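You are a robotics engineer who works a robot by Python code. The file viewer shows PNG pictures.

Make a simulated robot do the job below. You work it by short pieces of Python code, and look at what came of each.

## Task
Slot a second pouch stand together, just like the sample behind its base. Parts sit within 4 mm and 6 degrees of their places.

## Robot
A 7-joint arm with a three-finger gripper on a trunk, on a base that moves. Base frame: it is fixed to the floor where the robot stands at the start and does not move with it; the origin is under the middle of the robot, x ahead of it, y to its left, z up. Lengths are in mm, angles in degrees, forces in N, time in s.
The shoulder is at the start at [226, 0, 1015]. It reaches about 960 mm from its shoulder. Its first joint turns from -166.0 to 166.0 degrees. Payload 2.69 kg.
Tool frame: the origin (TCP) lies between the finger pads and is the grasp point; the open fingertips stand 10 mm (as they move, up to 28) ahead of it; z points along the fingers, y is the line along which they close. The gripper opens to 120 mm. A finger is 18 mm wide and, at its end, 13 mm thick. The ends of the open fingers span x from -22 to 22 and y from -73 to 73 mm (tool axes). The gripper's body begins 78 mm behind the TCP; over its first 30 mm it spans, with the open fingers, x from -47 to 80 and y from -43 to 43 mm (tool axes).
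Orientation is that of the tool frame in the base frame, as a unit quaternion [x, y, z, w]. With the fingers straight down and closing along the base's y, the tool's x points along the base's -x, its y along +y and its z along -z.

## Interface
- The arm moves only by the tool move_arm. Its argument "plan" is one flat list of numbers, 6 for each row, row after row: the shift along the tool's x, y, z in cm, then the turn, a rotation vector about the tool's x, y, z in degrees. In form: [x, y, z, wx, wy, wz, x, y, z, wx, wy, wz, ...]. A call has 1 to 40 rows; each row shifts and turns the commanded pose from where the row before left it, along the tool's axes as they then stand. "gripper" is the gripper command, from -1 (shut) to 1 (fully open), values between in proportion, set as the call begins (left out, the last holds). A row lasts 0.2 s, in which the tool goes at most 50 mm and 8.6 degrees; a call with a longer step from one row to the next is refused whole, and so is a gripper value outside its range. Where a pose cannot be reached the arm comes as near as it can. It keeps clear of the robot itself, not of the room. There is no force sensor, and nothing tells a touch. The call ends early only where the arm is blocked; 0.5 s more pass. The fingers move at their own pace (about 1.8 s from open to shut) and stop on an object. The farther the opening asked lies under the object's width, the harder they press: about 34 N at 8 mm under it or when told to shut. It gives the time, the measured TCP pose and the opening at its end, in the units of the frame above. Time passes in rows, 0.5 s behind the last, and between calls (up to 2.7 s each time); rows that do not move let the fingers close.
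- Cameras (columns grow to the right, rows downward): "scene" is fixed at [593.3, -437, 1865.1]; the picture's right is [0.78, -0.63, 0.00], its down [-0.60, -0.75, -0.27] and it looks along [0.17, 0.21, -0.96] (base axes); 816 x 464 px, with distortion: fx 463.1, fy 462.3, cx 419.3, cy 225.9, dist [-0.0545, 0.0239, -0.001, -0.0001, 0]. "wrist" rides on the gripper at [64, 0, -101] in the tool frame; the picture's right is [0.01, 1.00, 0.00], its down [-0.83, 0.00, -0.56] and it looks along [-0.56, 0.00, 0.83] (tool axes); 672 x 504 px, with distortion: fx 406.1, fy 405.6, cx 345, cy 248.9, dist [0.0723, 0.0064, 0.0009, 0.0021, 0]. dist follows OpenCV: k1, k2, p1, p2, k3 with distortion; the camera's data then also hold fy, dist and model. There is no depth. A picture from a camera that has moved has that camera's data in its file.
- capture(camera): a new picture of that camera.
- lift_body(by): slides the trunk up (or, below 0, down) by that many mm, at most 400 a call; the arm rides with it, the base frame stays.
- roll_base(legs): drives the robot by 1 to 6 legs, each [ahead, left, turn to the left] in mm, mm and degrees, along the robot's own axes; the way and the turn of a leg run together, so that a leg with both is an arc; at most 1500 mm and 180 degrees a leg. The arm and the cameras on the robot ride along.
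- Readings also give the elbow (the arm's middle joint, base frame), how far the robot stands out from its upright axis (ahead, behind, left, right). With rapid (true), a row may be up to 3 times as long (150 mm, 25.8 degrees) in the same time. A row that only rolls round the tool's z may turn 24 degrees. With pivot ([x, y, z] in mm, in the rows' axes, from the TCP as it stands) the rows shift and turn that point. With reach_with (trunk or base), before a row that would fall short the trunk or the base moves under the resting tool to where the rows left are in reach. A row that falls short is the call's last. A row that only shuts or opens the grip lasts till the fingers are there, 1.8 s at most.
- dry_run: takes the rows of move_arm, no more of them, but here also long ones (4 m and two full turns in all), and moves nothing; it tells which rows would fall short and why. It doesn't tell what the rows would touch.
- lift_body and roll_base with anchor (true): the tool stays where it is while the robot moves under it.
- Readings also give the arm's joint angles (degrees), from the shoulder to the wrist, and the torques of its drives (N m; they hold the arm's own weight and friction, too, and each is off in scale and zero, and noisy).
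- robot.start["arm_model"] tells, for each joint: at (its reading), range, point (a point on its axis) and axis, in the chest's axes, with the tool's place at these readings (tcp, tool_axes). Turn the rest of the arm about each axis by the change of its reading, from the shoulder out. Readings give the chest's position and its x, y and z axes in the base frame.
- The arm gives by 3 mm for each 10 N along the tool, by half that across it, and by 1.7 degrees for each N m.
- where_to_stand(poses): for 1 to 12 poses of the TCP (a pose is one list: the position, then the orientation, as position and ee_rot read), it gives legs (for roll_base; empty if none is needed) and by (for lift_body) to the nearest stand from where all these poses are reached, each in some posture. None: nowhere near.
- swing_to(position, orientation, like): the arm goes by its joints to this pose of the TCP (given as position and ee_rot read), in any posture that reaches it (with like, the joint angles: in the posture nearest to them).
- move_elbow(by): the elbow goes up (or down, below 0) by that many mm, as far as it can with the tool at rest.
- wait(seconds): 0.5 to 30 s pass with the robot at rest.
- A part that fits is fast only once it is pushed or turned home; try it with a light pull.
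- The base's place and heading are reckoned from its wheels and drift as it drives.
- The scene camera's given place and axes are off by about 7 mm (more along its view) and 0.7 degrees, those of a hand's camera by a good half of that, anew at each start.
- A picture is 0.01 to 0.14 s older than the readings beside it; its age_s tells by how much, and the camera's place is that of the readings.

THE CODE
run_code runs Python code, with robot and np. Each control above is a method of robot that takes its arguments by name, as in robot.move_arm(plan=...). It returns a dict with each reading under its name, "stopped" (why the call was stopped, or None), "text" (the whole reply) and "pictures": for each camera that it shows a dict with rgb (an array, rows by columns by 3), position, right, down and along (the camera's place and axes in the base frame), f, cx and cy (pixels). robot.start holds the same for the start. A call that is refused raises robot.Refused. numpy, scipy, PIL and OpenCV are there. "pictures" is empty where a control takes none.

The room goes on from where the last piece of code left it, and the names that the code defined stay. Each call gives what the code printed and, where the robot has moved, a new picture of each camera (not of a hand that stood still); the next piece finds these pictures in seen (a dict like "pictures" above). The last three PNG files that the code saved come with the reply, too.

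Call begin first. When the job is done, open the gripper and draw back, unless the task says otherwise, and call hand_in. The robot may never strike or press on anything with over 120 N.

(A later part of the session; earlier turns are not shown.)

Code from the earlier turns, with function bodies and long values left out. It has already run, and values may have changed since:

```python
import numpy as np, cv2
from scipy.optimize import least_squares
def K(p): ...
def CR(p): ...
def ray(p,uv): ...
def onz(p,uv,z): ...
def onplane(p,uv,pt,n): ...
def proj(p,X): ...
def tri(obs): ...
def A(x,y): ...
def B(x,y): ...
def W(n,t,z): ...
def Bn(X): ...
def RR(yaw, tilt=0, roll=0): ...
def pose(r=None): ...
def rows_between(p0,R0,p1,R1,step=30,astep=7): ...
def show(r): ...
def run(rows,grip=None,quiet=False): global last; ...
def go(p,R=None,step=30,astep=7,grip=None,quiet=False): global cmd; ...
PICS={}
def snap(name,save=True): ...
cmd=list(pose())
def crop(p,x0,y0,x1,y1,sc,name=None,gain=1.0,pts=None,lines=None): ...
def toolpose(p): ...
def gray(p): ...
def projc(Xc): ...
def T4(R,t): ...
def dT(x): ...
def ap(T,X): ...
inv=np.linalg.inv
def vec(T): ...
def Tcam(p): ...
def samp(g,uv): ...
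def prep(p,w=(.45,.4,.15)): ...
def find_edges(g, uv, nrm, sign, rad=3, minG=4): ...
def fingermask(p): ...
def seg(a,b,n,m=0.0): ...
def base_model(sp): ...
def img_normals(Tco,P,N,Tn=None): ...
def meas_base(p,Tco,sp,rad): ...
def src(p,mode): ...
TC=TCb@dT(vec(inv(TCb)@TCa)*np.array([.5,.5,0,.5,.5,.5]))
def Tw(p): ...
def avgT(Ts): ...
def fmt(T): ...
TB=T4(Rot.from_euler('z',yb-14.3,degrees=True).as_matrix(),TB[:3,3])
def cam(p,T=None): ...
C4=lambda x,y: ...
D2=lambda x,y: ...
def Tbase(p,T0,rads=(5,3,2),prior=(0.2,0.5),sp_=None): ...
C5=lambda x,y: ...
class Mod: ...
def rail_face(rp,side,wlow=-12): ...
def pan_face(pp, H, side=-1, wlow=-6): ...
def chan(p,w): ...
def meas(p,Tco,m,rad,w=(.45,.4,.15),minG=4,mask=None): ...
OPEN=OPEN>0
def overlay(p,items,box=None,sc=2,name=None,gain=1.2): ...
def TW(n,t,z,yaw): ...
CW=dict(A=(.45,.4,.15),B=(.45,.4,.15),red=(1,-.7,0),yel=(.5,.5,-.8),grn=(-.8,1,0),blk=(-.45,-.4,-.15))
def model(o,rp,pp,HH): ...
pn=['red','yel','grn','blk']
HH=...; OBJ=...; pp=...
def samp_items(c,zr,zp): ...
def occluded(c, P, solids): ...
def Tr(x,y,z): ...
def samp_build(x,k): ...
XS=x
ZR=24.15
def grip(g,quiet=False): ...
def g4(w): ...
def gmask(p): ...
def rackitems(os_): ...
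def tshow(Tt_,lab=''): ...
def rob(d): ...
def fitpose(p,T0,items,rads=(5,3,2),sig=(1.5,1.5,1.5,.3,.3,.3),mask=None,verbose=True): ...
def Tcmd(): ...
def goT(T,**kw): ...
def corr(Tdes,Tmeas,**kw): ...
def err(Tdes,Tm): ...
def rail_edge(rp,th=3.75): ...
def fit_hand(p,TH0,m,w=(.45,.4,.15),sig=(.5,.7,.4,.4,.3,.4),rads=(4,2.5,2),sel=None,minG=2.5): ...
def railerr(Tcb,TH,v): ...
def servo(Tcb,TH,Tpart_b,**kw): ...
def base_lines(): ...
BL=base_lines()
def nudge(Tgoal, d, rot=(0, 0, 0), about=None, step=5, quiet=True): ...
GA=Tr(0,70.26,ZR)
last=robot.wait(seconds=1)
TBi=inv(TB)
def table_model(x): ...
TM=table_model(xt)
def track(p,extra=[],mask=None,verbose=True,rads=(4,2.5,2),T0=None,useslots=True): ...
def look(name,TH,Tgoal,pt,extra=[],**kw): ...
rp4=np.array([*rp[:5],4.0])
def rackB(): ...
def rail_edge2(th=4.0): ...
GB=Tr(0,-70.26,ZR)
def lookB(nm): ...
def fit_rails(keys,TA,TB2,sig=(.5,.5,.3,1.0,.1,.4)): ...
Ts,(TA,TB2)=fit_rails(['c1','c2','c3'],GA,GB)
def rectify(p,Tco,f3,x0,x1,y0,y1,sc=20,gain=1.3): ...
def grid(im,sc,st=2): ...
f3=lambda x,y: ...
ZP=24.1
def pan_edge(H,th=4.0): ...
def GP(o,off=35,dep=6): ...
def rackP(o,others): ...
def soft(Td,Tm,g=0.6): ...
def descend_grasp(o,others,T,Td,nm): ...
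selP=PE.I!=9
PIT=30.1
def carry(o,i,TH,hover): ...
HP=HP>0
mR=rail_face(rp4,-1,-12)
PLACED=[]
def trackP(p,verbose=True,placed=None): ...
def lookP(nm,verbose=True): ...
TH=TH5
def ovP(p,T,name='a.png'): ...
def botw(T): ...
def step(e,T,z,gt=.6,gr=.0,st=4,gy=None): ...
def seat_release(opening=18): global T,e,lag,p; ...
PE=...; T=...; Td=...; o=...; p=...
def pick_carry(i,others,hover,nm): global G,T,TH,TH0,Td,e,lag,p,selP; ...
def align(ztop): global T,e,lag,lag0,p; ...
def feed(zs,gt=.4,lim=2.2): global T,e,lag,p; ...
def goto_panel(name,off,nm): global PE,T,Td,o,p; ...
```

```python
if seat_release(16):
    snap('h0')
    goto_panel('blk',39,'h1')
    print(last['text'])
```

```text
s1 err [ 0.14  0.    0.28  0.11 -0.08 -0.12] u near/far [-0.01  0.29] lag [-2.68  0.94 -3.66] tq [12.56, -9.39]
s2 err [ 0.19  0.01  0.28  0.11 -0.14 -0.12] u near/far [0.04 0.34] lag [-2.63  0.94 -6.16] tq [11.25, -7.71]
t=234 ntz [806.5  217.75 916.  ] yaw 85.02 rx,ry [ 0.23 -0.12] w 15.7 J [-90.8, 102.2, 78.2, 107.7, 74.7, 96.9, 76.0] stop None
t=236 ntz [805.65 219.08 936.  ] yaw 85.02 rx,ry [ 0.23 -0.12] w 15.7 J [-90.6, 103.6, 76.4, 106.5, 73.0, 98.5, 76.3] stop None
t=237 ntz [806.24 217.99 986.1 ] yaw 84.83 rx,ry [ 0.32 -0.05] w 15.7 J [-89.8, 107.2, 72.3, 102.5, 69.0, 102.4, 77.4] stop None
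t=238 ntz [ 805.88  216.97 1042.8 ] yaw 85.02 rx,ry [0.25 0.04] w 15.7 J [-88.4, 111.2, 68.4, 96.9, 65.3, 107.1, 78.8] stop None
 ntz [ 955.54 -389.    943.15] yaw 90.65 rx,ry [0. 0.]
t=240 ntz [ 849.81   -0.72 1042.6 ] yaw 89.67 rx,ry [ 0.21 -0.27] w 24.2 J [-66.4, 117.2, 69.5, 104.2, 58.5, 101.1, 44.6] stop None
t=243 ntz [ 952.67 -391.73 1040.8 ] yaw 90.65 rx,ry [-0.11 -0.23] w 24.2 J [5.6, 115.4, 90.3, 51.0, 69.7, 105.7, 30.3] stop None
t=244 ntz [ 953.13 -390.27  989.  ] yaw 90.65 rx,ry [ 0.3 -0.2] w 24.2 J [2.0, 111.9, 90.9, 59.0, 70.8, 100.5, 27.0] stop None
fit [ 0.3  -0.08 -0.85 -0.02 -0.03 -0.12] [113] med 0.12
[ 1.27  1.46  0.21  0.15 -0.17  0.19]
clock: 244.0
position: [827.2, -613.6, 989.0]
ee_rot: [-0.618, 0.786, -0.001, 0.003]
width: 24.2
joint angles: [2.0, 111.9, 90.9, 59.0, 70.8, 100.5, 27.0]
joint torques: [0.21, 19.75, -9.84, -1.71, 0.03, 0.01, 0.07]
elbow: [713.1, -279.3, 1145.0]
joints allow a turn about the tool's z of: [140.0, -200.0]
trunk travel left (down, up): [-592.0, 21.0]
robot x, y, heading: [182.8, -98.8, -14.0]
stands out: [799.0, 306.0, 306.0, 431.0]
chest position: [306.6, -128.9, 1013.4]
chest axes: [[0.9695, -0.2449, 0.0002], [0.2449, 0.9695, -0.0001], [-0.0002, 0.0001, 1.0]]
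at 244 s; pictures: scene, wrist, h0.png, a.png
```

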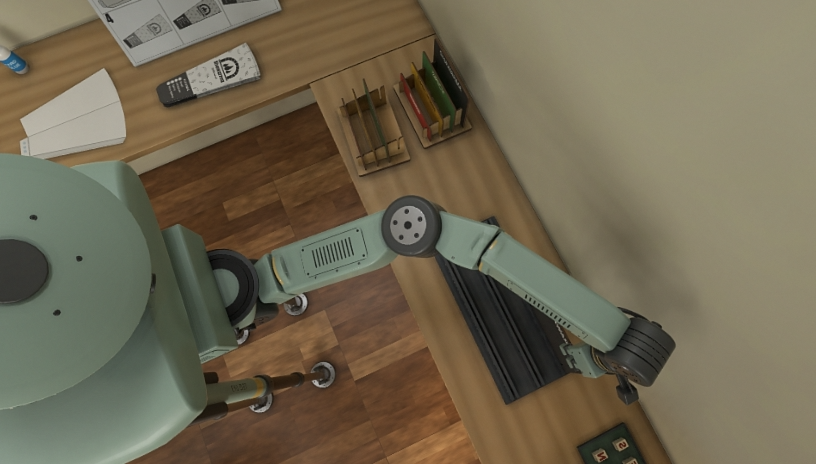

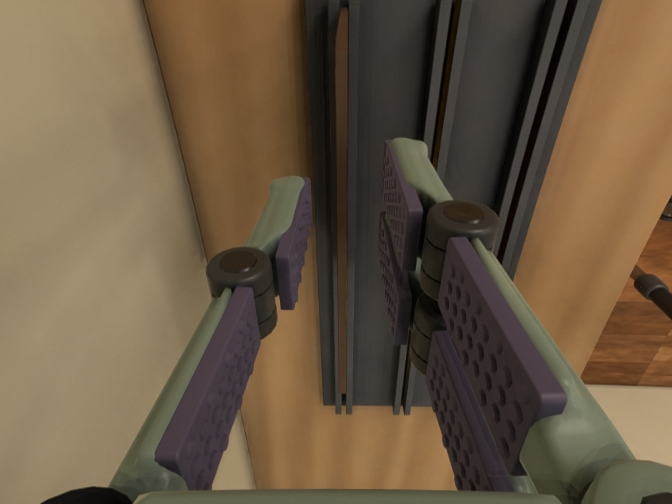

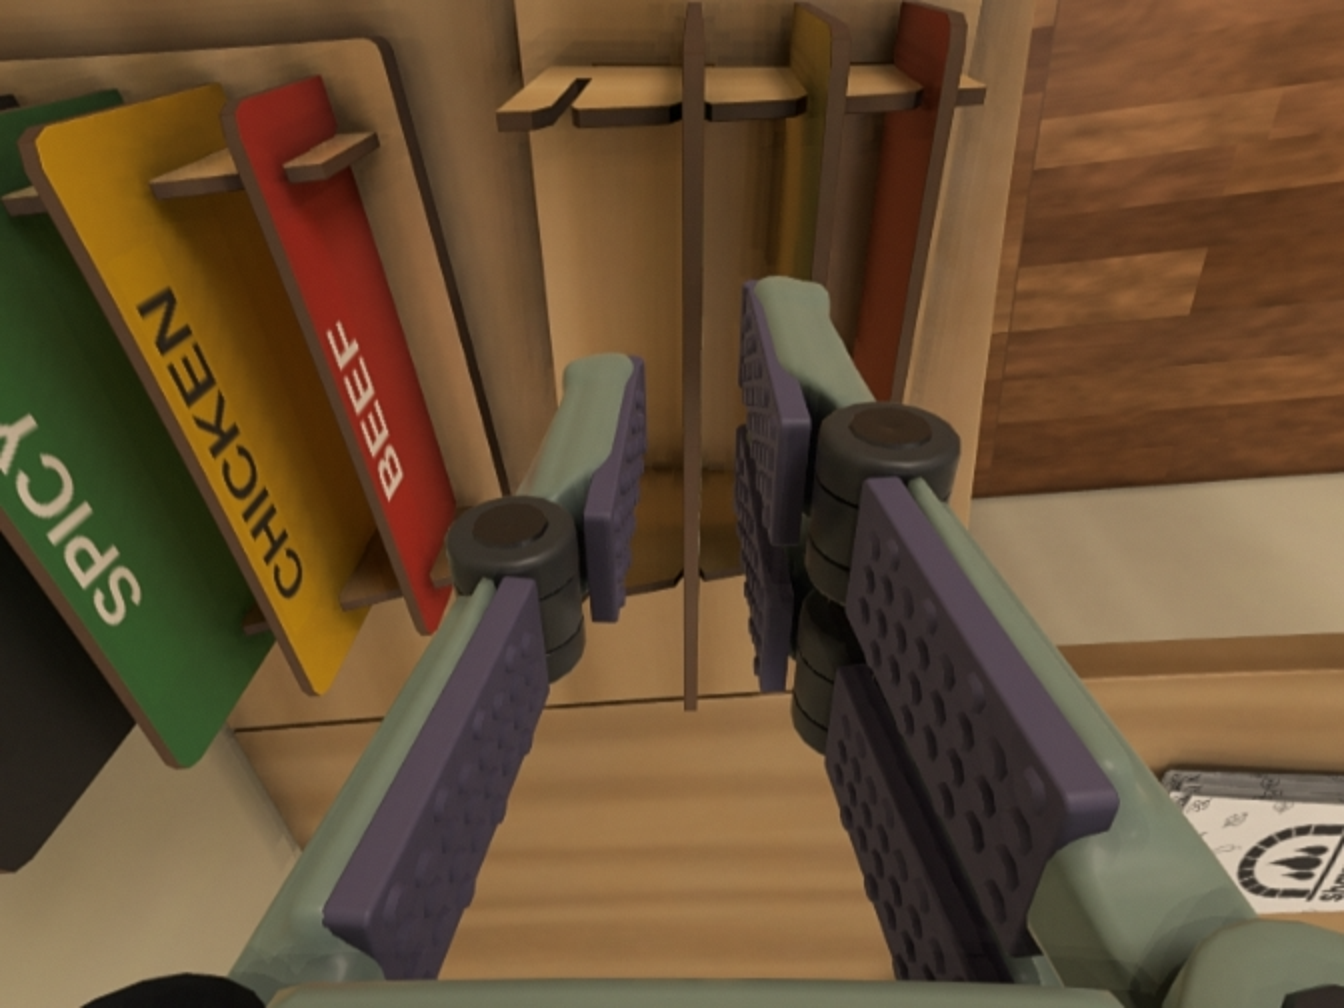

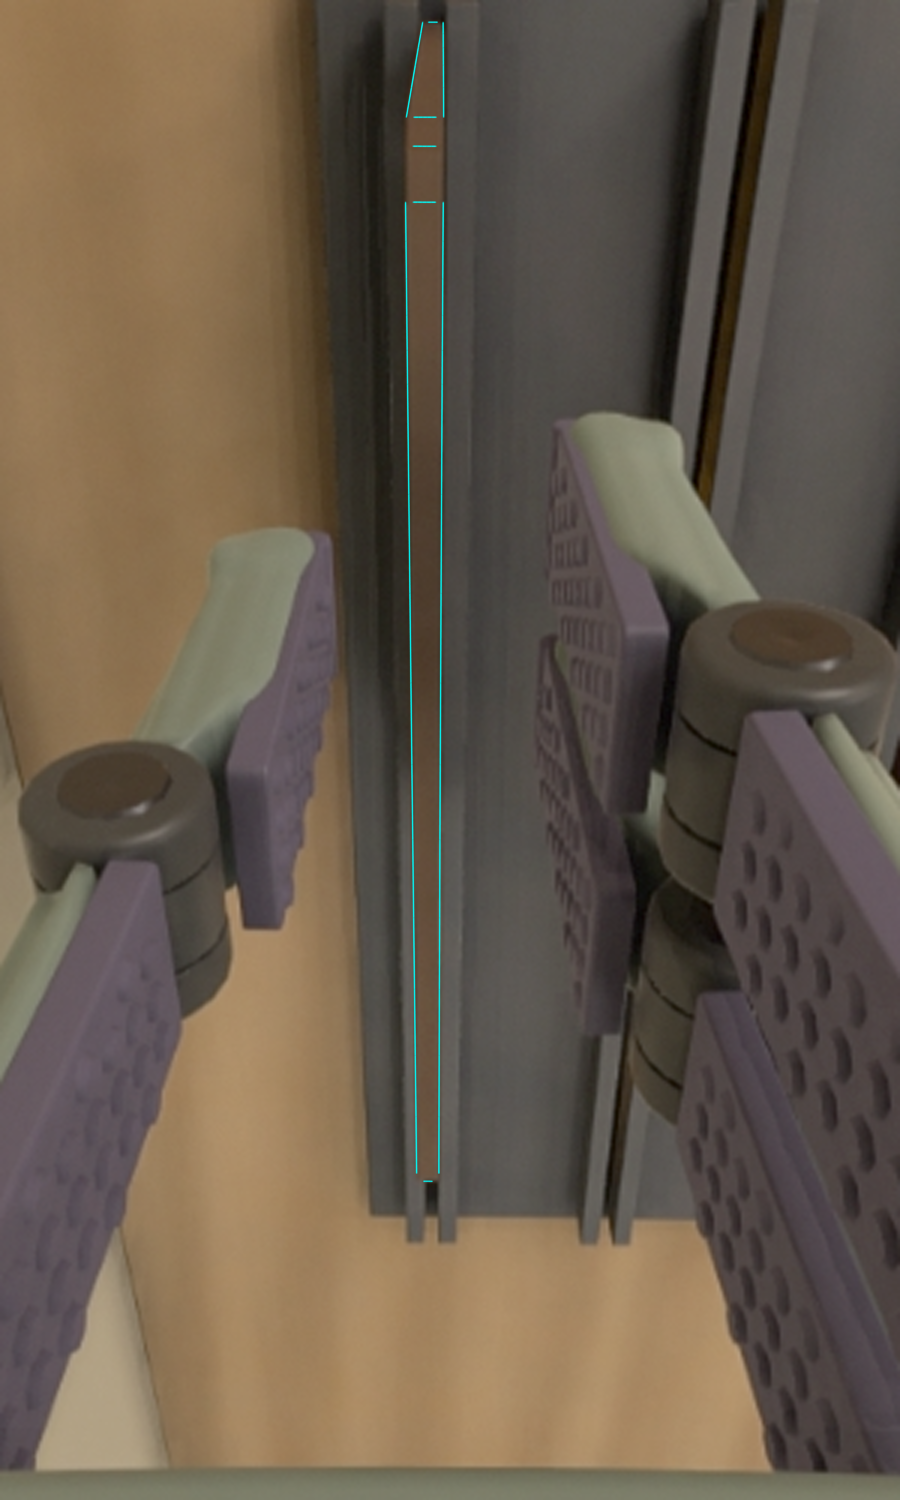

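```python
p,T,e=descend_grasp(o,[],T,Td,'h2')
TH0=T@OBJ[o];grip(-1);selP=PE.I!=9
go(cmd[0]+[0,0,30],step=6)
go(cmd[0]+[0,0,45],step=15)
G=Tr(1.5*PIT,0.15,ZR)
Tin=TB@Tr(0,-230,108)@G@inv(TH0)@inv(TC);Tov=TB@Tr(0,0,108)@G@inv(TH0)@inv(TC);tshow(Tin);tshow(Tov)
goT(Tin,step=25)
p=snap('h4',0);TH=fit_hand(p,TH0,PE,sel=selP,sig=(.7,.4,.4,.2,.8,.5),rads=(5,3,2,2))
print(robot.dry_run(plan=[float(x) for r_ in rows_between(cmd[0],cmd[1],Tov[:3,3],Tov[:3,:3],20) for x in r_])['text'])
overlay(p,[(TH,PE)],name='a.png');
```

```text
t=245 ntz [ 954.94 -388.88  943.  ] yaw 90.49 rx,ry [ 0.14 -0.18] w 24.2 J [0.0, 108.8, 92.2, 63.8, 72.3, 96.4, 25.2] stop None
fit [ 0.79 -0.06 -0.51 -0.06  0.02 -0.13] [113] med 0.12
grasp err [-0.21  0.04  0.38  0.06 -0.13  0.18]
t=246 ntz [ 954.94 -388.88  943.  ] yaw 90.65 rx,ry [ 0.14 -0.18] w 4.0 J [0.0, 108.8, 92.2, 63.8, 72.3, 96.4, 25.2] stop None
t=248 ntz [ 954.82 -388.81  973.3 ] yaw 90.65 rx,ry [ 0.16 -0.02] w 4.0 J [1.2, 110.8, 91.2, 60.7, 71.3, 99.1, 26.5] stop None
t=249 ntz [ 954.99 -389.9  1019.3 ] yaw 90.49 rx,ry [ 0.16 -0.02] w 4.0 J [3.7, 113.8, 90.2, 54.5, 70.3, 103.5, 29.1] stop None
 ntz [ 817.09  -16.19 1055.06] yaw 84.95 rx,ry [ 0.06 -0.13]
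 ntz [ 836.61  212.98 1055.06] yaw 84.95 rx,ry [ 0.06 -0.13]
t=252 ntz [ 817.07  -16.81 1055.  ] yaw 84.76 rx,ry [ 0.07 -0.09] w 4.0 J [-64.6, 110.7, 60.7, 108.7, 59.7, 108.7, 40.7] stop None
hand [ 0.43 -0.04 -0.33  0.05 -0.27 -0.12] 92 {1: -0.07, 2: -0.06, 4: 0.13, 5: -0.01, 6: 0.04}
every row is in reach
at 252 s; pictures: scene, wrist, a.png
```

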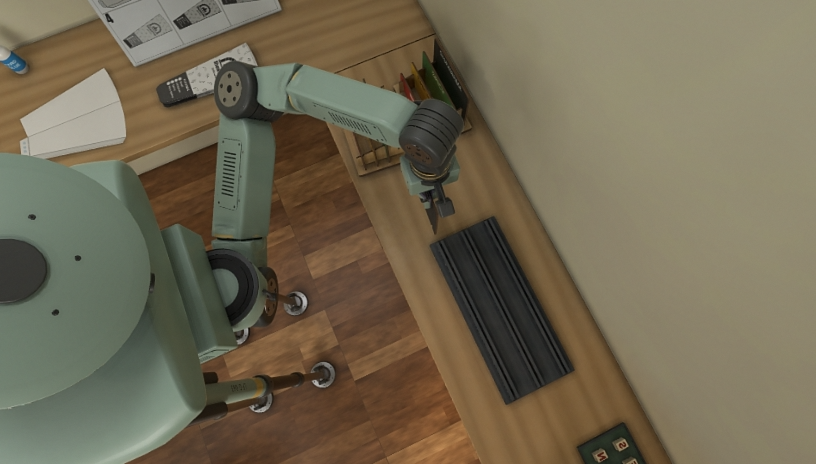

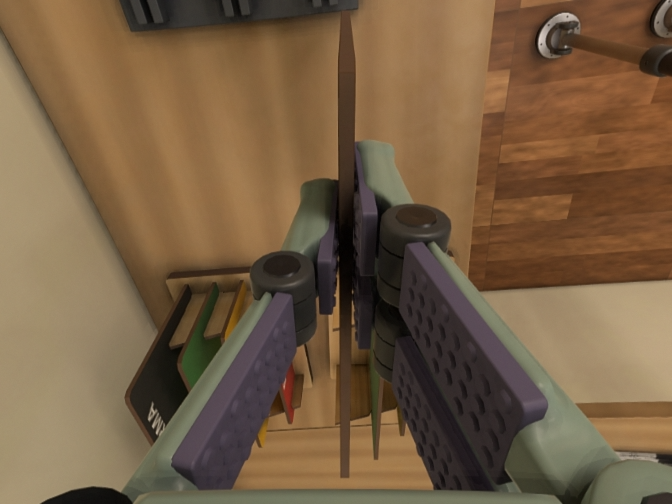

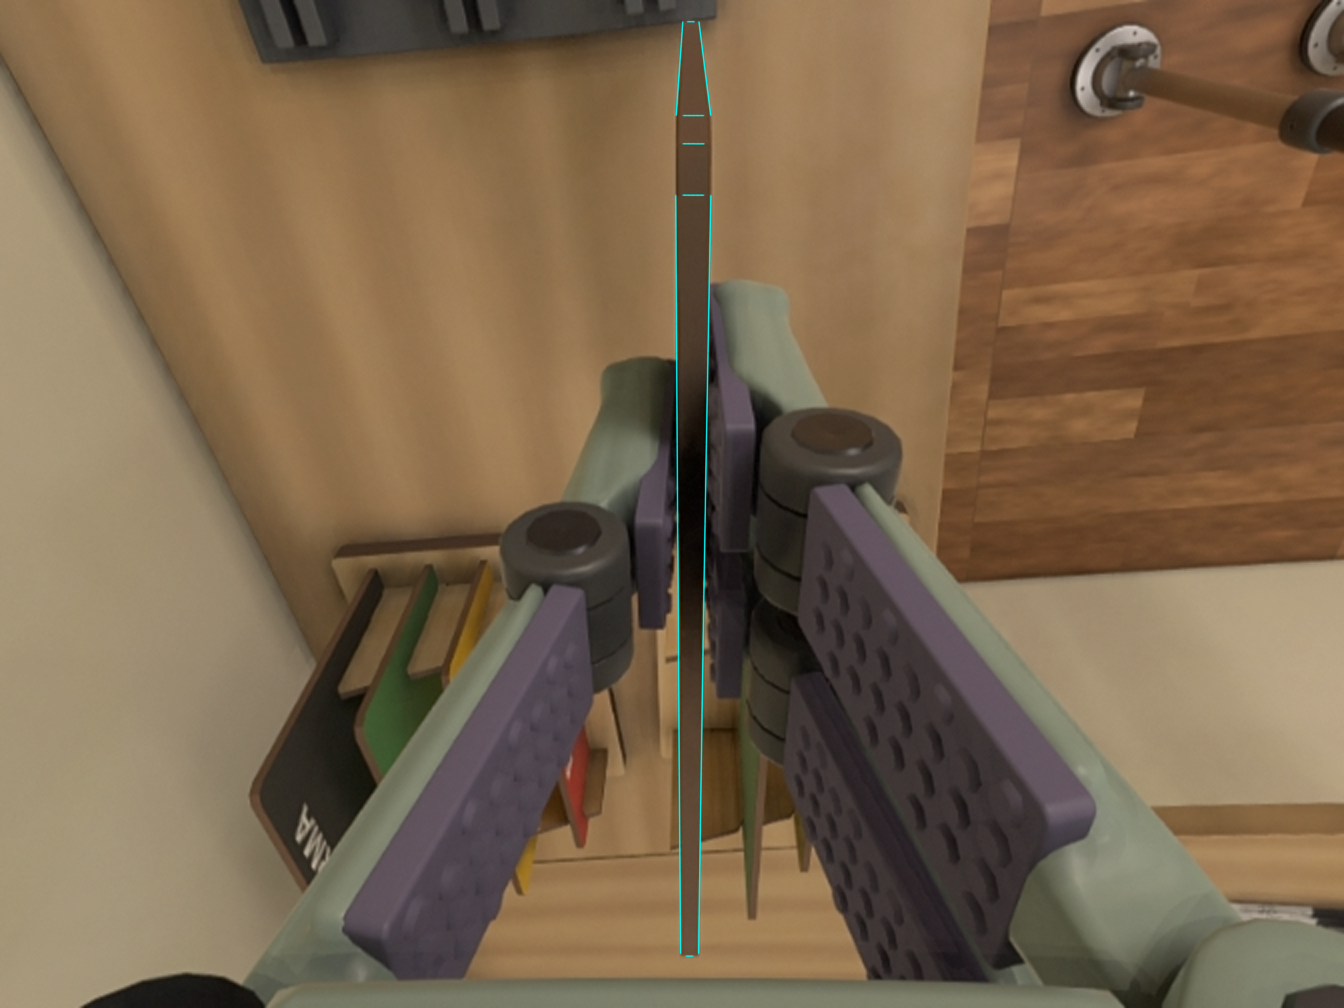

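```python
goT(Tov,step=20)
p=snap('h5',0);TH=fit_hand(p,TH0,PE,sel=selP,sig=(.7,.4,.4,.2,.8,.5),rads=(5,3,2,2))
p,T,e,lag=lookP('h5')
SIT=samp_build(XS,'v4')
trackP0=trackP
def trackP(p,verbose=True):
    T0=trackP0(p,False);c=inv(T0)[:3,3];Tprior=inv(Tw(p))@TB
    sol_=[(TA,'rail',0,-ZR),(TB2,'rail',0,-ZR)];pl=[(g,'pan',HH[o_],-ZP) for o_,g in PLACED]
    def vis(P,s_): 
        oc=occluded(c,P,s_);return ~(oc|np.roll(oc,1)|np.roll(oc,-1))
    items=[(np.eye(4),BL,(.45,.4,.15),3,(BL.I==0)&vis(BL.P,sol_+pl)),(np.eye(4),TM,(.45,.4,.15),4,vis(TM.P,sol_+pl))]
    for j,Tr_ in enumerate((TA,TB2)):
        s_=~occluded(c,ap(Tr_,mR.P),[sol_[1-j]]+pl)
        for o_,g in PLACED: s_&=np.abs(mR.P[:,0]-g[0,3])>4
        items.append((Tr_,mR,(.45,.4,.15),5,s_))
    for j,(Ts_,m,kind,H,w) in enumerate(SIT):
        if kind=='rail' or j==5: continue
        ok=~occluded(c,ap(TBi@Ts_,m.P),[(TBi@a[0],a[2],a[3],-30) for i,a in enumerate(SIT) if i!=j and a[2]!='base'])
        if kind=='pan': ok&=(m.P[:,2]>3)|(np.abs(m.P[:,1])>80)
        items.append((TBi@Ts_,m,w,4,ok))
    return fitpose(p,Tprior,items,rads=(4,2.5,2),sig=(1.,1.,1.,.12,.12,.12),mask=HP,verbose=verbose)
p,T,e,lag=lookP('h5');ovP(p,T)
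```

```text
t=255 ntz [ 836.71  211.42 1056.6 ] yaw 84.76 rx,ry [ 0.07 -0.09] w 4.0 J [-82.2, 112.1, 69.1, 90.3, 66.7, 109.1, 79.2] stop None
hand [ 0.51 -0.11 -0.28  0.03 -0.33 -0.11] 95 {1: -0.04, 2: -0.07, 4: 0.06, 5: 0.02, 6: 0.04}
fit [ 1.93 -0.59  0.    0.03 -0.2  -0.04] [36, 46, 2, 35] med 0.13
h5 err [  2.48  -1.03 109.97   0.07  -0.19  -0.25] u near/far [2.18 2.79] lag [-2.08  1.02 -2.22] tq [15.29, -10.99]
fit [ 1.57 -0.94 -0.12 -0.06 -0.15 -0.06] [29, 46, 2, 35, 39, 48, 49, 41] med 0.12
h5 err [  2.33  -1.07 109.89  -0.02  -0.22  -0.29] u near/far [1.97 2.68] lag [-1.82  0.83 -2.21] tq [15.29, -10.99]
at 255 s; pictures: scene, wrist, a.png
```

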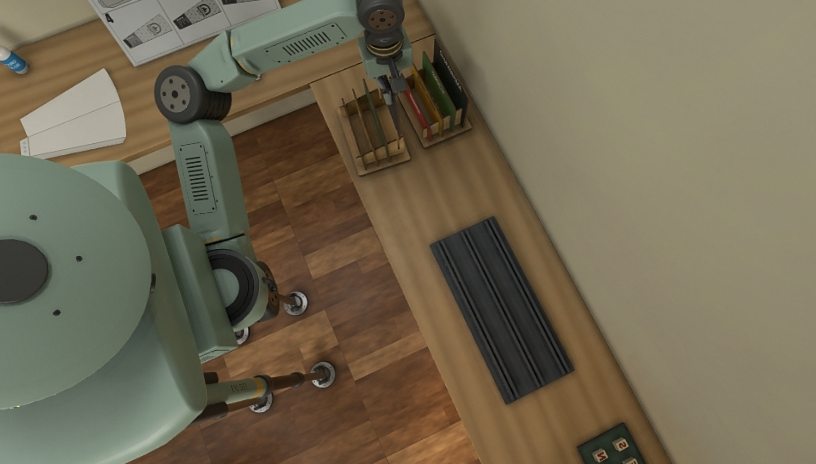

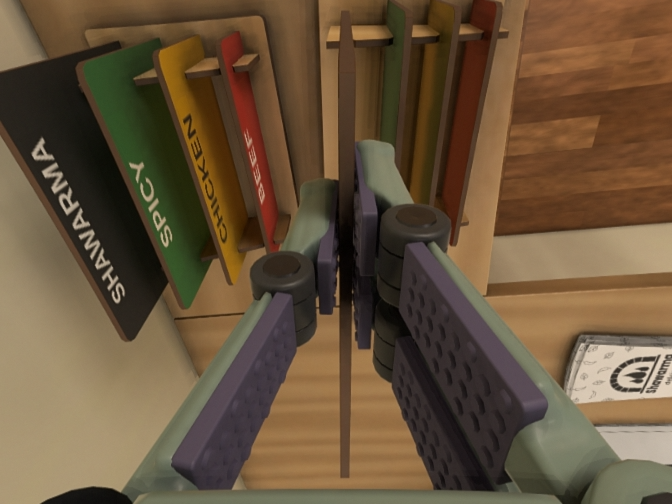

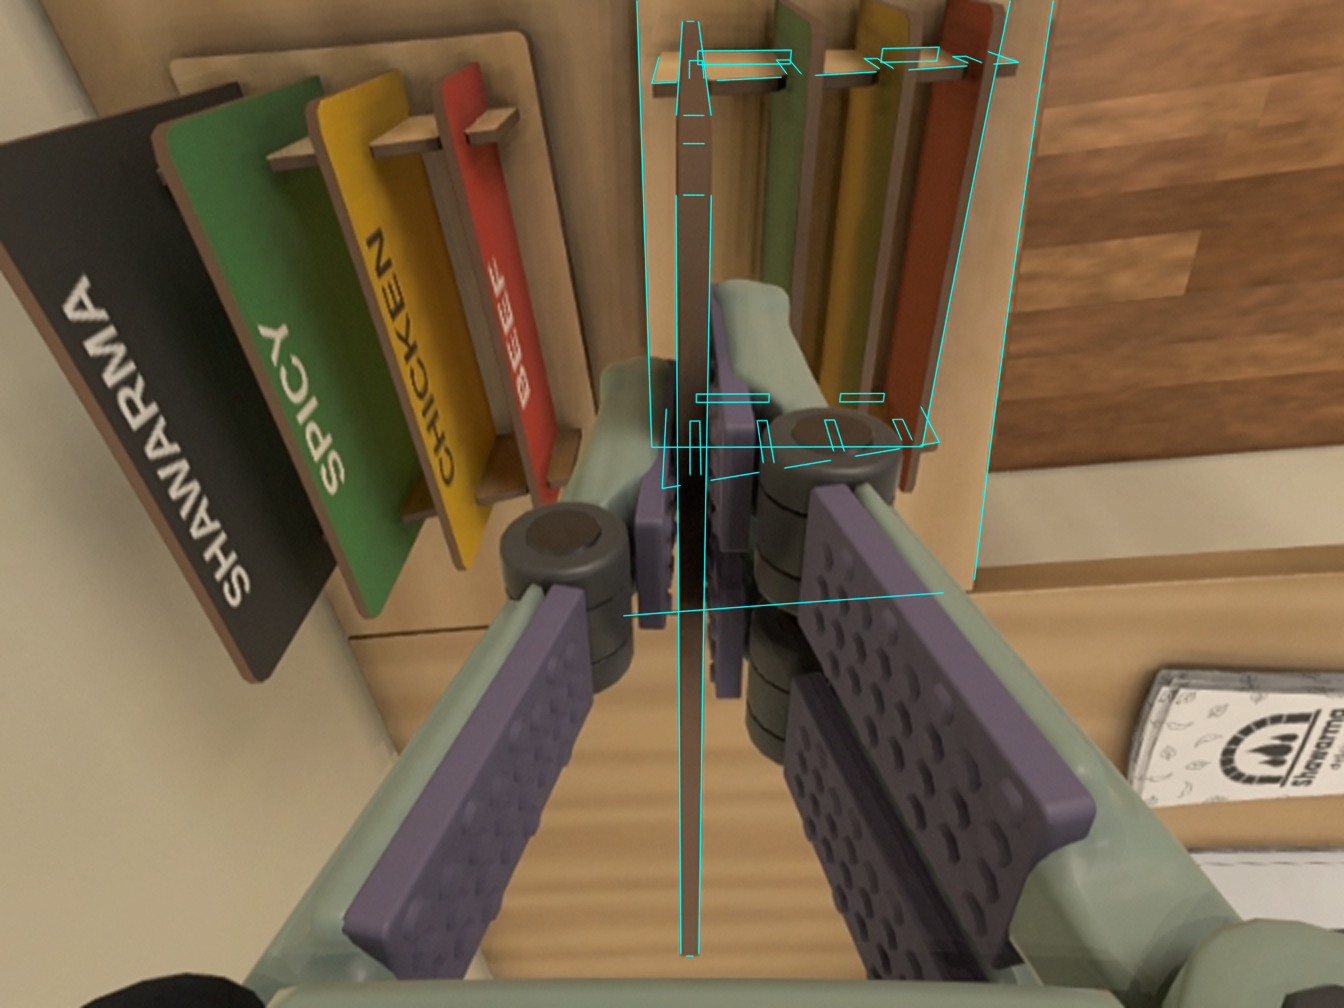

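```python
align(76)
ok=feed((76,72,68,63,56,48,40,33,28,25.5,23,20.5,17,12,7,2))
fit_hand(p,TH,PE,sel=selP);
```

```text
al err [ 0.64 -0.35 91.03  0.02 -0.26 -0.27] u near/far [0.31 0.97] lag [-1.49  1.04 -2.22] tq [14.58, -10.98]
al err [ 0.7   0.04 85.5   0.02 -0.24 -0.26] u near/far [0.39 1.02] lag [-1.61  0.87 -2.71] tq [14.63, -11.2]
al err [-1.3   0.52 80.27  0.08  0.16  0.14] u near/far [-1.13 -1.48] lag [-1.09  0.51 -1.94] tq [14.71, -11.59]
al err [-0.18  0.3  80.51  0.01  0.    0.01] u near/far [-0.16 -0.19] lag [-1.11  0.3  -1.99] tq [14.49, -11.43]
fd err [ 0.    0.24 76.89  0.    0.03  0.02] u near/far [ 0.03 -0.02] lag [-1.3   0.23 -2.88] tq [15.06, -11.63]
fd err [ 0.14  0.31 72.07  0.02 -0.01  0.01] u near/far [0.16 0.13] lag [-1.32  0.11 -2.94] tq [14.48, -11.12]
fd err [ 0.28  0.31 67.56  0.01  0.01  0.01] u near/far [0.3  0.27] lag [-1.57 -0.04 -2.5 ] tq [14.85, -11.61]
fd err [ 0.19  0.3  63.    0.08 -0.03  0.07] u near/far [0.28 0.1 ] lag [-1.55  0.   -2.46] tq [14.53, -11.37]
fd err [ 0.27  0.1  56.04  0.08 -0.05  0.06] u near/far [0.34 0.2 ] lag [-1.64  0.08 -2.49] tq [14.95, -11.41]
fd err [-0.09  0.17 48.04  0.06 -0.08  0.08] u near/far [ 0.   -0.19] lag [-1.32 -0.07 -2.55] tq [14.64, -11.39]
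fd err [ 0.18  0.19 40.2   0.09 -0.02  0.06] u near/far [0.25 0.11] lag [-1.69 -0.1  -2.73] tq [14.71, -11.48]
fd err [-0.43  0.17 32.41  0.03 -0.05  0.04] u near/far [-0.38 -0.48] lag [-1.07 -0.28 -2.17] tq [15.28, -11.76]
fd err [-0.08 -0.09 28.42  0.06 -0.07  0.03] u near/far [-0.04 -0.11] lag [-1.19 -0.02 -2.58] tq [14.64, -11.87]
fd err [-0.04  0.02 25.61  0.05 -0.05  0.03] u near/far [-0.01 -0.07] lag [-1.26 -0.12 -2.69] tq [14.79, -11.77]
fd err [-0.02  0.06 23.2   0.05 -0.04  0.03] u near/far [ 0.01 -0.06] lag [-1.28 -0.16 -2.89] tq [14.49, -11.73]
fd err [ 0.01  0.12 20.36  0.04 -0.03  0.04] u near/far [ 0.06 -0.04] lag [-1.33 -0.27 -2.76] tq [14.53, -11.64]
fd err [ 0.06  0.21 16.73  0.08 -0.02  0.03] u near/far [0.09 0.03] lag [-1.39 -0.31 -2.46] tq [14.88, -11.75]
fd err [-0.06  0.25 12.16  0.07 -0.05  0.05] u near/far [-0.01 -0.12] lag [-1.25 -0.46 -2.63] tq [14.2, -11.49]
fd err [ 0.02  0.13  7.2   0.05 -0.06  0.03] u near/far [ 0.06 -0.03] lag [-1.27 -0.48 -2.84] tq [14.82, -11.91]
fd err [ 0.11  0.13  1.37  0.04 -0.05  0.05] u near/far [0.17 0.05] lag [-1.4  -0.56 -2.21] tq [14.54, -11.55]
hand [ 0.04 -0.12  0.04 -0.05 -0.03 -0.  ] 90 {1: 0.1, 2: -0.09, 4: 0.01, 5: -0.03, 6: 0.01}
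at 274 s; pictures: scene, wrist
```

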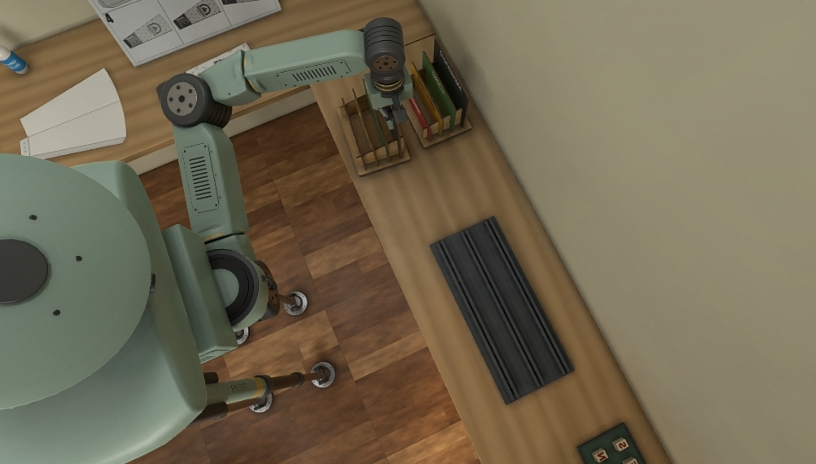

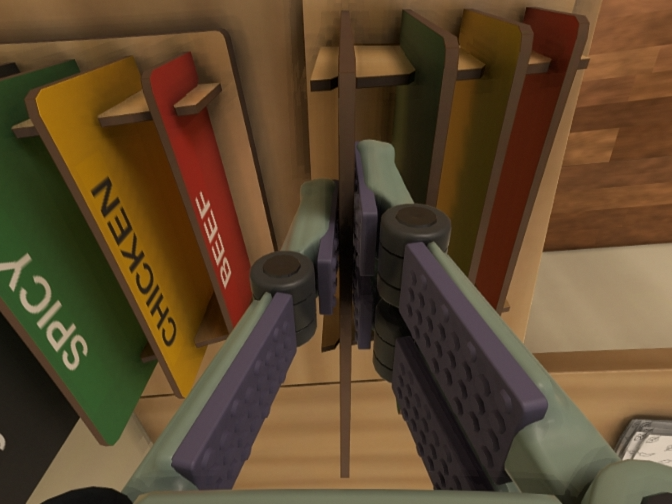

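```python
if seat_release(16):
    go([cmd[0][0],cmd[0][1],1040],step=20)
    go(W(850,70,1030),RR(88),grip=1);run([[0]*6]*4);snap('z1')
    go(W(720,150,1030),RR(45));snap('z2',0)
    go(W(660,250,1010),RR(12));snap('z3')
```

```text
s1 err [ 0.18  0.18  0.07  0.05 -0.11  0.04] u near/far [0.23 0.14] lag [-1.32 -0.59 -3.78] tq [13.56, -9.73]
s2 err [ 0.41  0.17  0.06  0.05 -0.12  0.03] u near/far [0.45 0.37] lag [-1.53 -0.58 -6.27] tq [12.06, -7.9]
t=277 ntz [835.21 214.44 945.1 ] yaw 85.18 rx,ry [-0.12 -0.23] w 16.2 J [-85.1, 103.5, 76.2, 101.1, 74.0, 100.6, 75.9] stop None
t=278 ntz [835.48 213.79 966.8 ] yaw 85.18 rx,ry [-0.03 -0.16] w 16.2 J [-84.6, 105.0, 74.7, 99.4, 72.5, 102.2, 76.3] stop None
t=279 ntz [ 836.02  212.89 1017.6 ] yaw 85.18 rx,ry [-0.03 -0.16] w 16.2 J [-83.4, 108.7, 71.2, 94.7, 69.2, 106.2, 77.7] stop None
t=280 ntz [ 834.67  211.72 1042.8 ] yaw 85.18 rx,ry [-0.12 -0.23] w 16.2 J [-82.9, 111.6, 70.4, 92.0, 66.9, 107.5, 78.6] stop None
t=282 ntz [ 849.17   69.39 1031.  ] yaw 87.47 rx,ry [-0.09 -0.07] w 117.3 J [-73.5, 114.7, 70.3, 102.7, 61.0, 102.1, 56.0] stop None
t=282 ntz [ 849.47   68.64 1030.3 ] yaw 87.47 rx,ry [0. 0.] w 119.9 J [-73.6, 114.6, 70.2, 102.6, 60.9, 102.1, 56.1] stop None
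t=284 ntz [ 720.76  150.49 1032.5 ] yaw 44.57 rx,ry [ 0.39 -0.13] w 119.9 J [-98.6, 108.2, 58.8, 117.5, 58.2, 106.7, 106.6] stop None
t=286 ntz [ 660.59  250.94 1011.7 ] yaw 11.44 rx,ry [ 0.11 -0.  ] w 119.9 J [-113.3, 105.3, 62.1, 115.2, 62.8, 107.2, 158.6] stop None
at 286 s; pictures: scene, wrist, z1.png, z3.png
```

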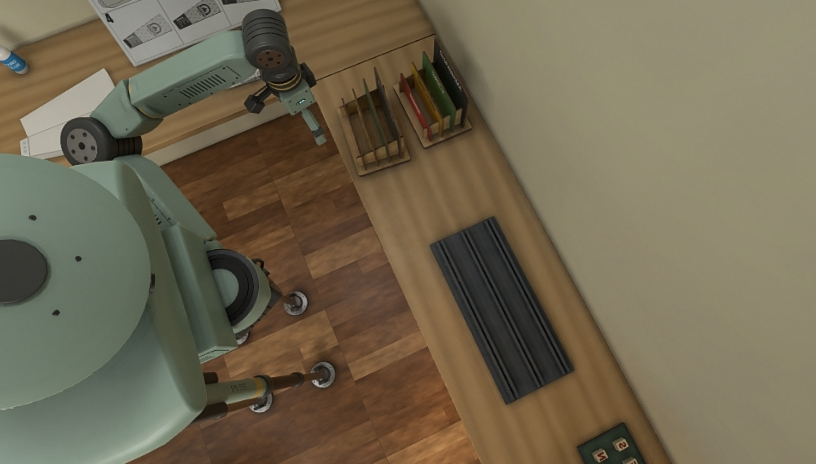

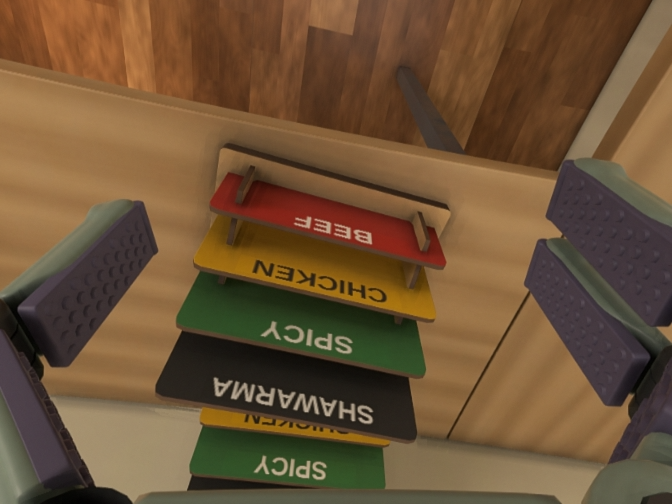

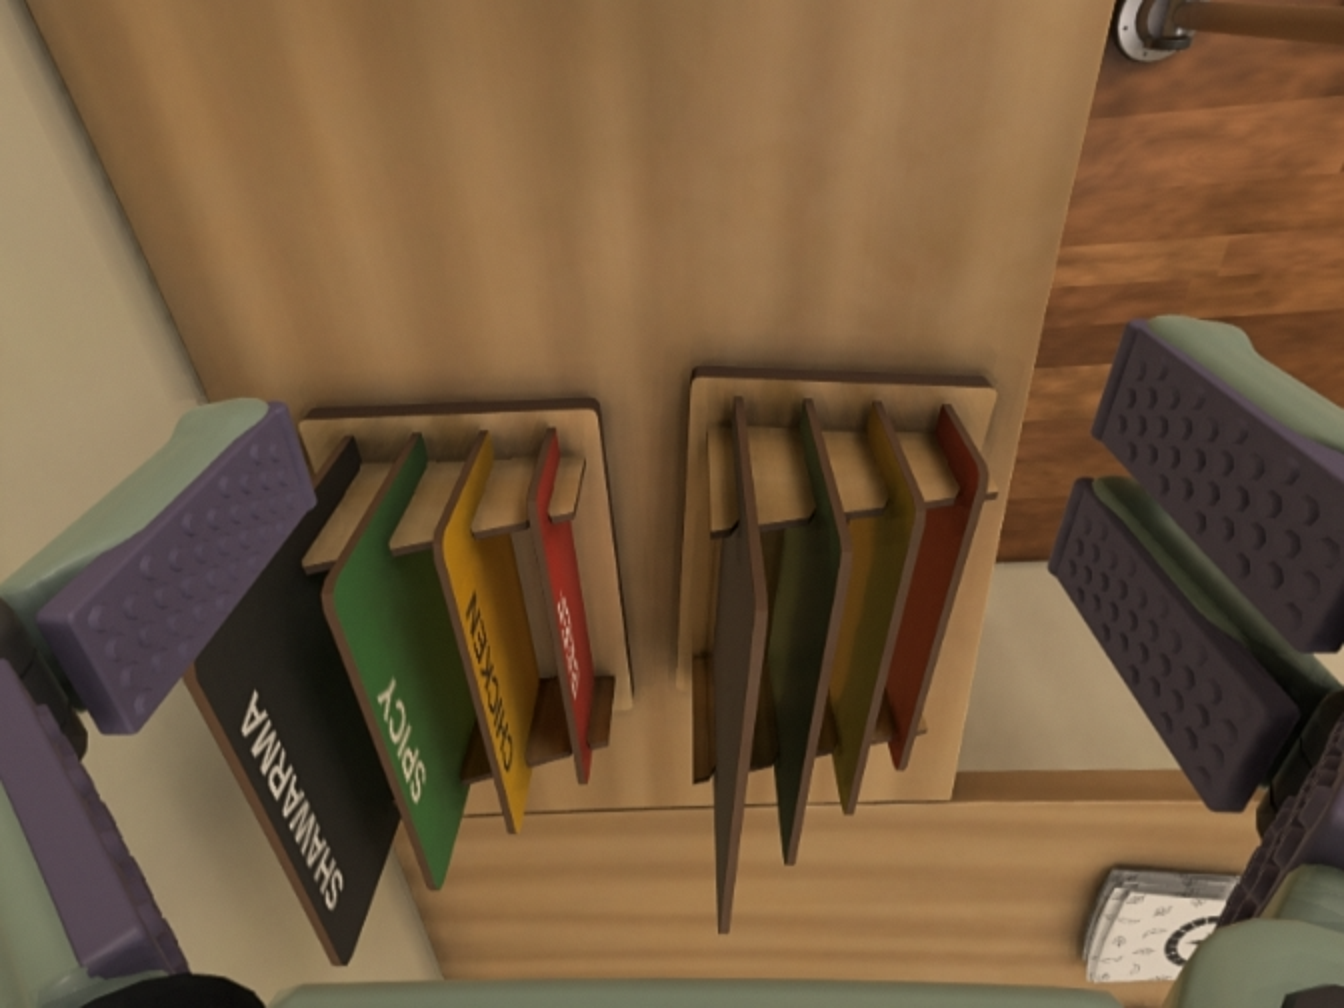

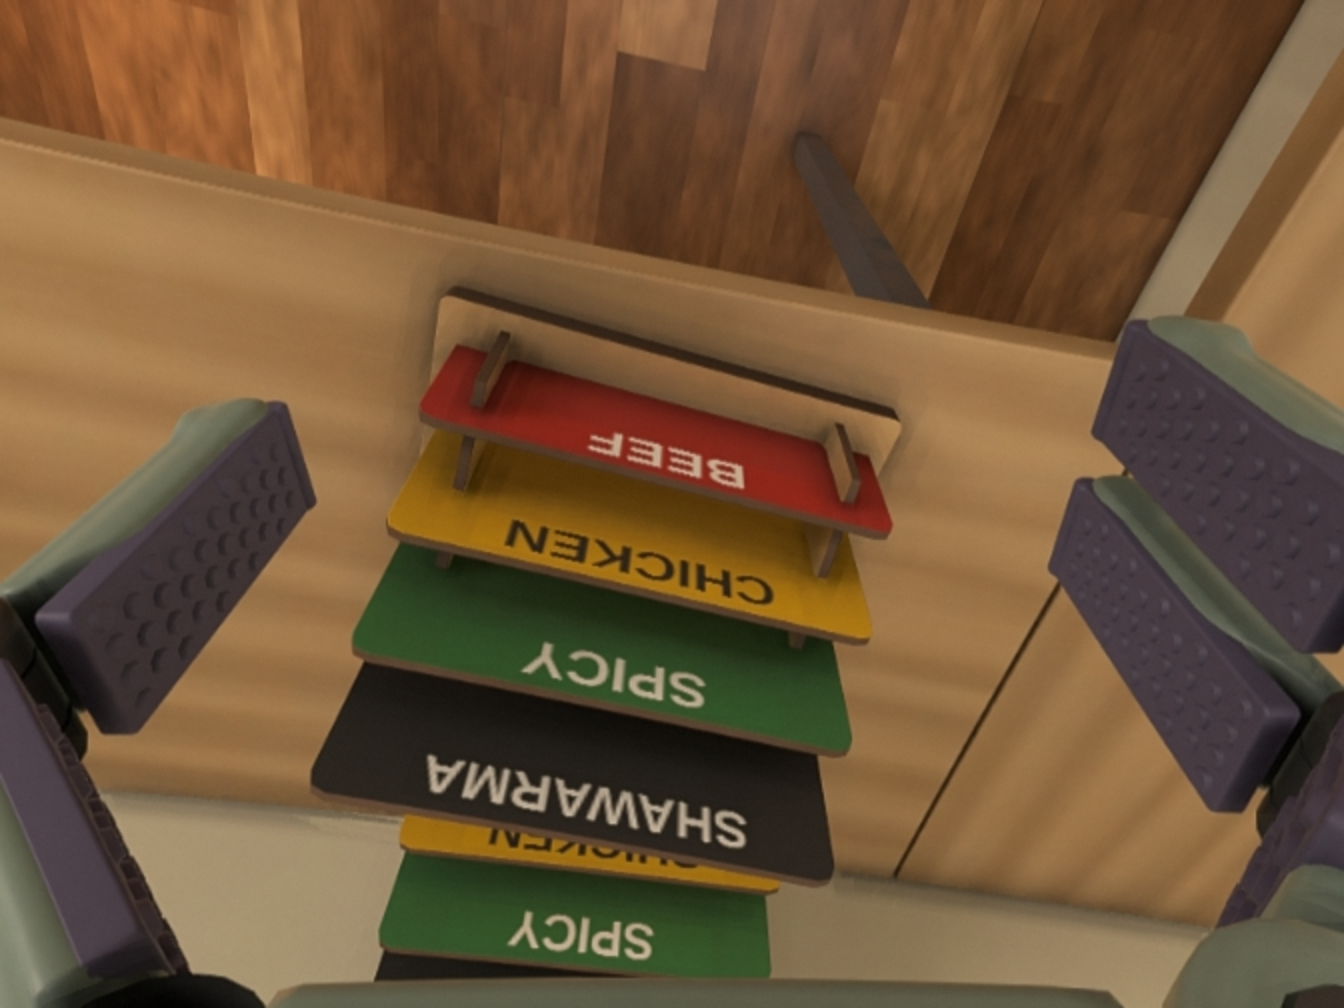

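```python
ideal=[(o_,Tr((i-1.5)*29.97,0,ZR)) for i,o_ in enumerate(pn)]
sol_=[(GA,'rail',0,-ZR),(GB,'rail',0,-ZR)]+[(g,'pan',HH[o_],-ZP) for o_,g in ideal]
Tz={}
for k in('z1','z2','z3'):
    q=PICS[k];T0=inv(Tw(q))@TB;c=inv(T0)[:3,3]
    Tz[k]=fitpose(q,T0,[(np.eye(4),BL,(.45,.4,.15),3,(BL.I==0)&~occluded(c,BL.P,sol_)),(np.eye(4),TM,(.45,.4,.15),4,~occluded(c,TM.P,sol_))],sig=(.6,.6,.6,.12,.12,.12),mask=OPEN)
def chk(j,G_,mf,w,keys):
    xc=np.zeros(6)
    for rad in(4,2.5,2):
        M={}
        for k in keys:
            m=mf(k);e,n,ok=meas(PICS[k],Tz[k]@G_@dT(xc),m,rad,w,3,OPEN)
            ok&=~occluded(inv(Tz[k])[:3,3],ap(G_,m.P),[s_ for i,s_ in enumerate(sol_) if i!=j])&(m.P[:,2]>3)
            if j<2: ok&=(np.abs(m.T[:,0])>0.5)|(np.abs(m.P[:,0])>58)
            M[k]=(m,e,n,ok)
        f=least_squares(lambda x:np.r_[np.concatenate([rob(np.sum((projc(ap(Tz[k]@G_@dT(x+xc),m.P[ok]))-e[ok])*n[ok],1)) for k,(m,e,n,ok) in M.items()]),(x+xc)/2],np.zeros(6));xc=xc+f.x
    return xc,len(f.fun)
for j,G_ in enumerate((GA,GB)): print('rail',j,chk(j,G_,lambda k:rail_face(rp4,1 if inv(Tz[k])[1,3]>G_[1,3] else -1,-20),CW['A'],['z1','z2','z3']))
pp4=np.array([*pp[:3],4.0])
for j,(o_,G_) in enumerate(ideal): print(o_,chk(j+2,G_,lambda k:pan_face(pp4,HH[o_],-1,-20),CW[o_] if o_!='blk' else(-1,0,.7),['z2','z3']))
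overlay(PICS['z2'],[(Tz['z2']@g,pan_face(pp4,HH[o_],-1,-ZP)) for o_,g in ideal]+[(Tz['z2']@g,rail_face(rp4,-1,-ZR)) for g in(GA,GB)],(120,90,540,490),3,'a.png')
print(last['width'])
```

```text
fit [ 0.6   0.16  0.46 -0.05  0.01 -0.07] [76, 102] med 0.08
fit [ 0.74 -0.23 -0.16  0.02  0.06  0.1 ] [33, 86] med 0.06
fit [-0.09  0.14  0.38 -0.07 -0.04  0.05] [56, 87] med 0.10
rail 0 (array([ 1.92,  0.27,  0.74,  0.39, -0.36, -0.  ]), 42)
rail 1 (array([-0.34,  0.45, -0.02,  0.48, -0.13,  0.18]), 57)
red (array([-0.63, -0.78, -4.41,  0.37,  4.87,  0.2 ]), 87)
yel (array([-0.82, -0.61, -4.3 ,  0.14,  3.94,  0.09]), 90)
grn (array([ 4.11,  1.41, -3.34,  0.22, -0.07,  0.14]), 88)
blk (array([-0.2 , -0.16, -3.25,  0.19,  2.51,  0.23]), 84)
119.9
at 286 s; pictures: a.png
```

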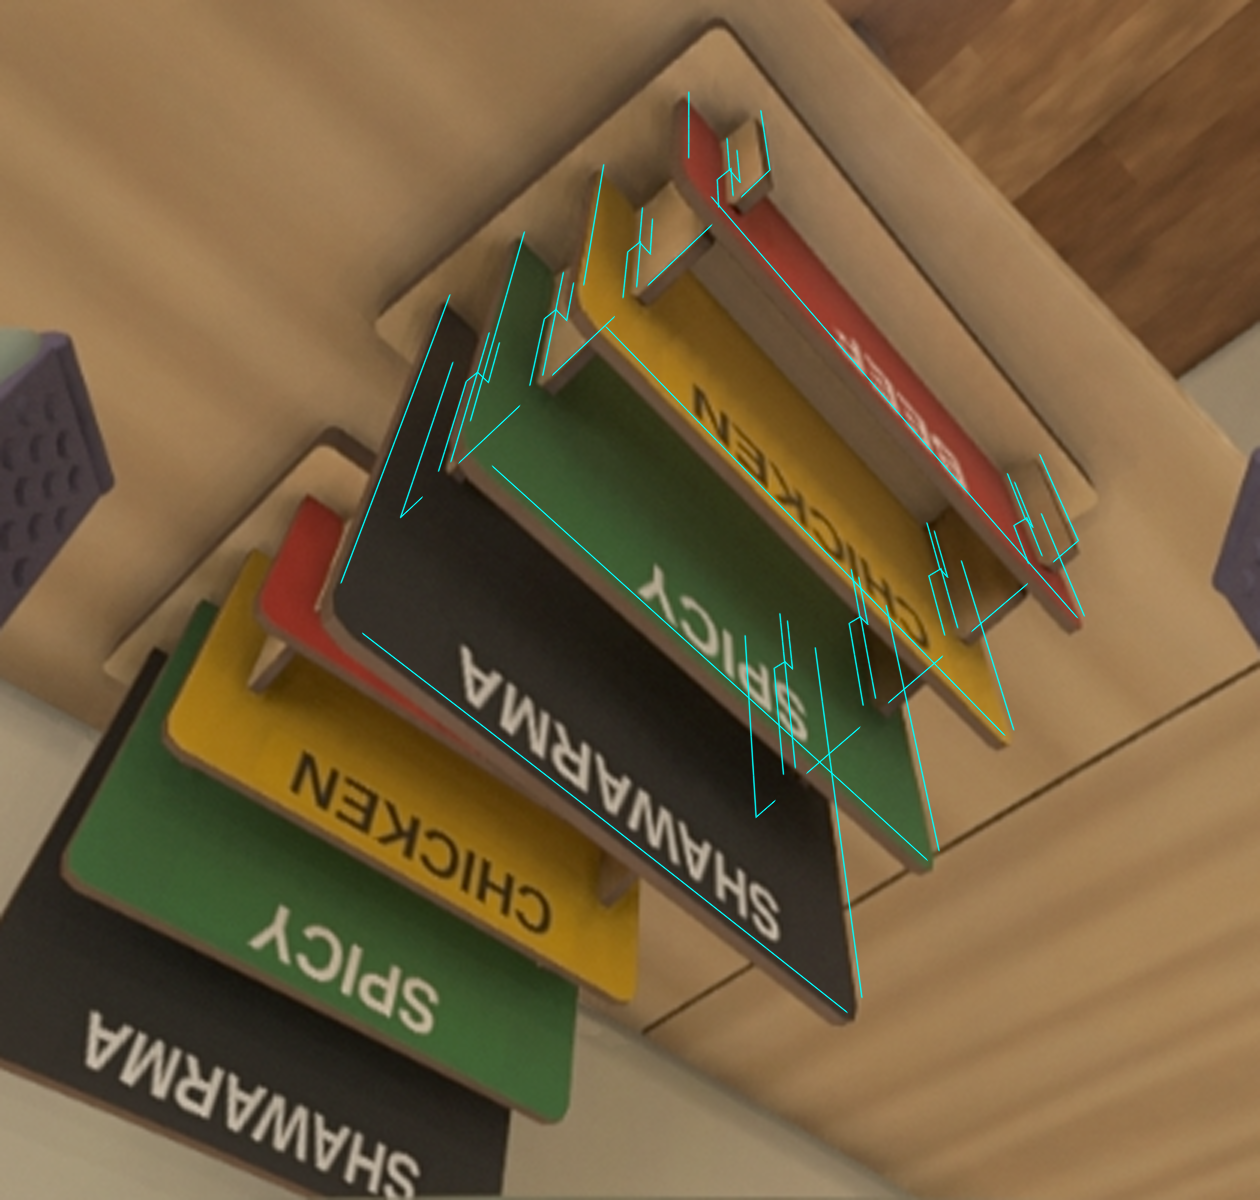

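```python
def allitems(T): 
    return [(T,BL),(T,TM)]+[(T@g,pan_face(pp4,HH[o_],-1,-ZP)) for o_,g in ideal]+[(T@TBi@a[0],a[1]) for a in SIT[2:]]
overlay(PICS['z2'],allitems(Tz['z2']),(100,60,560,490),3,'a.png')
overlay(PICS['z3'],allitems(Tz['z3']),(120,90,520,490),3,'b.png')
T=Tz['z1'];overlay(PICS['z1'],[(T,BL),(T,TM)]+[(T@g,pan_face(pp4,HH[o_],1,-ZP)) for o_,g in ideal]+[(T@TBi@a[0],a[1]) for a in SIT[2:]],(120,160,540,490),3,'c.png');
```

```text
at 286 s; pictures: a.png, b.png, c.png
```

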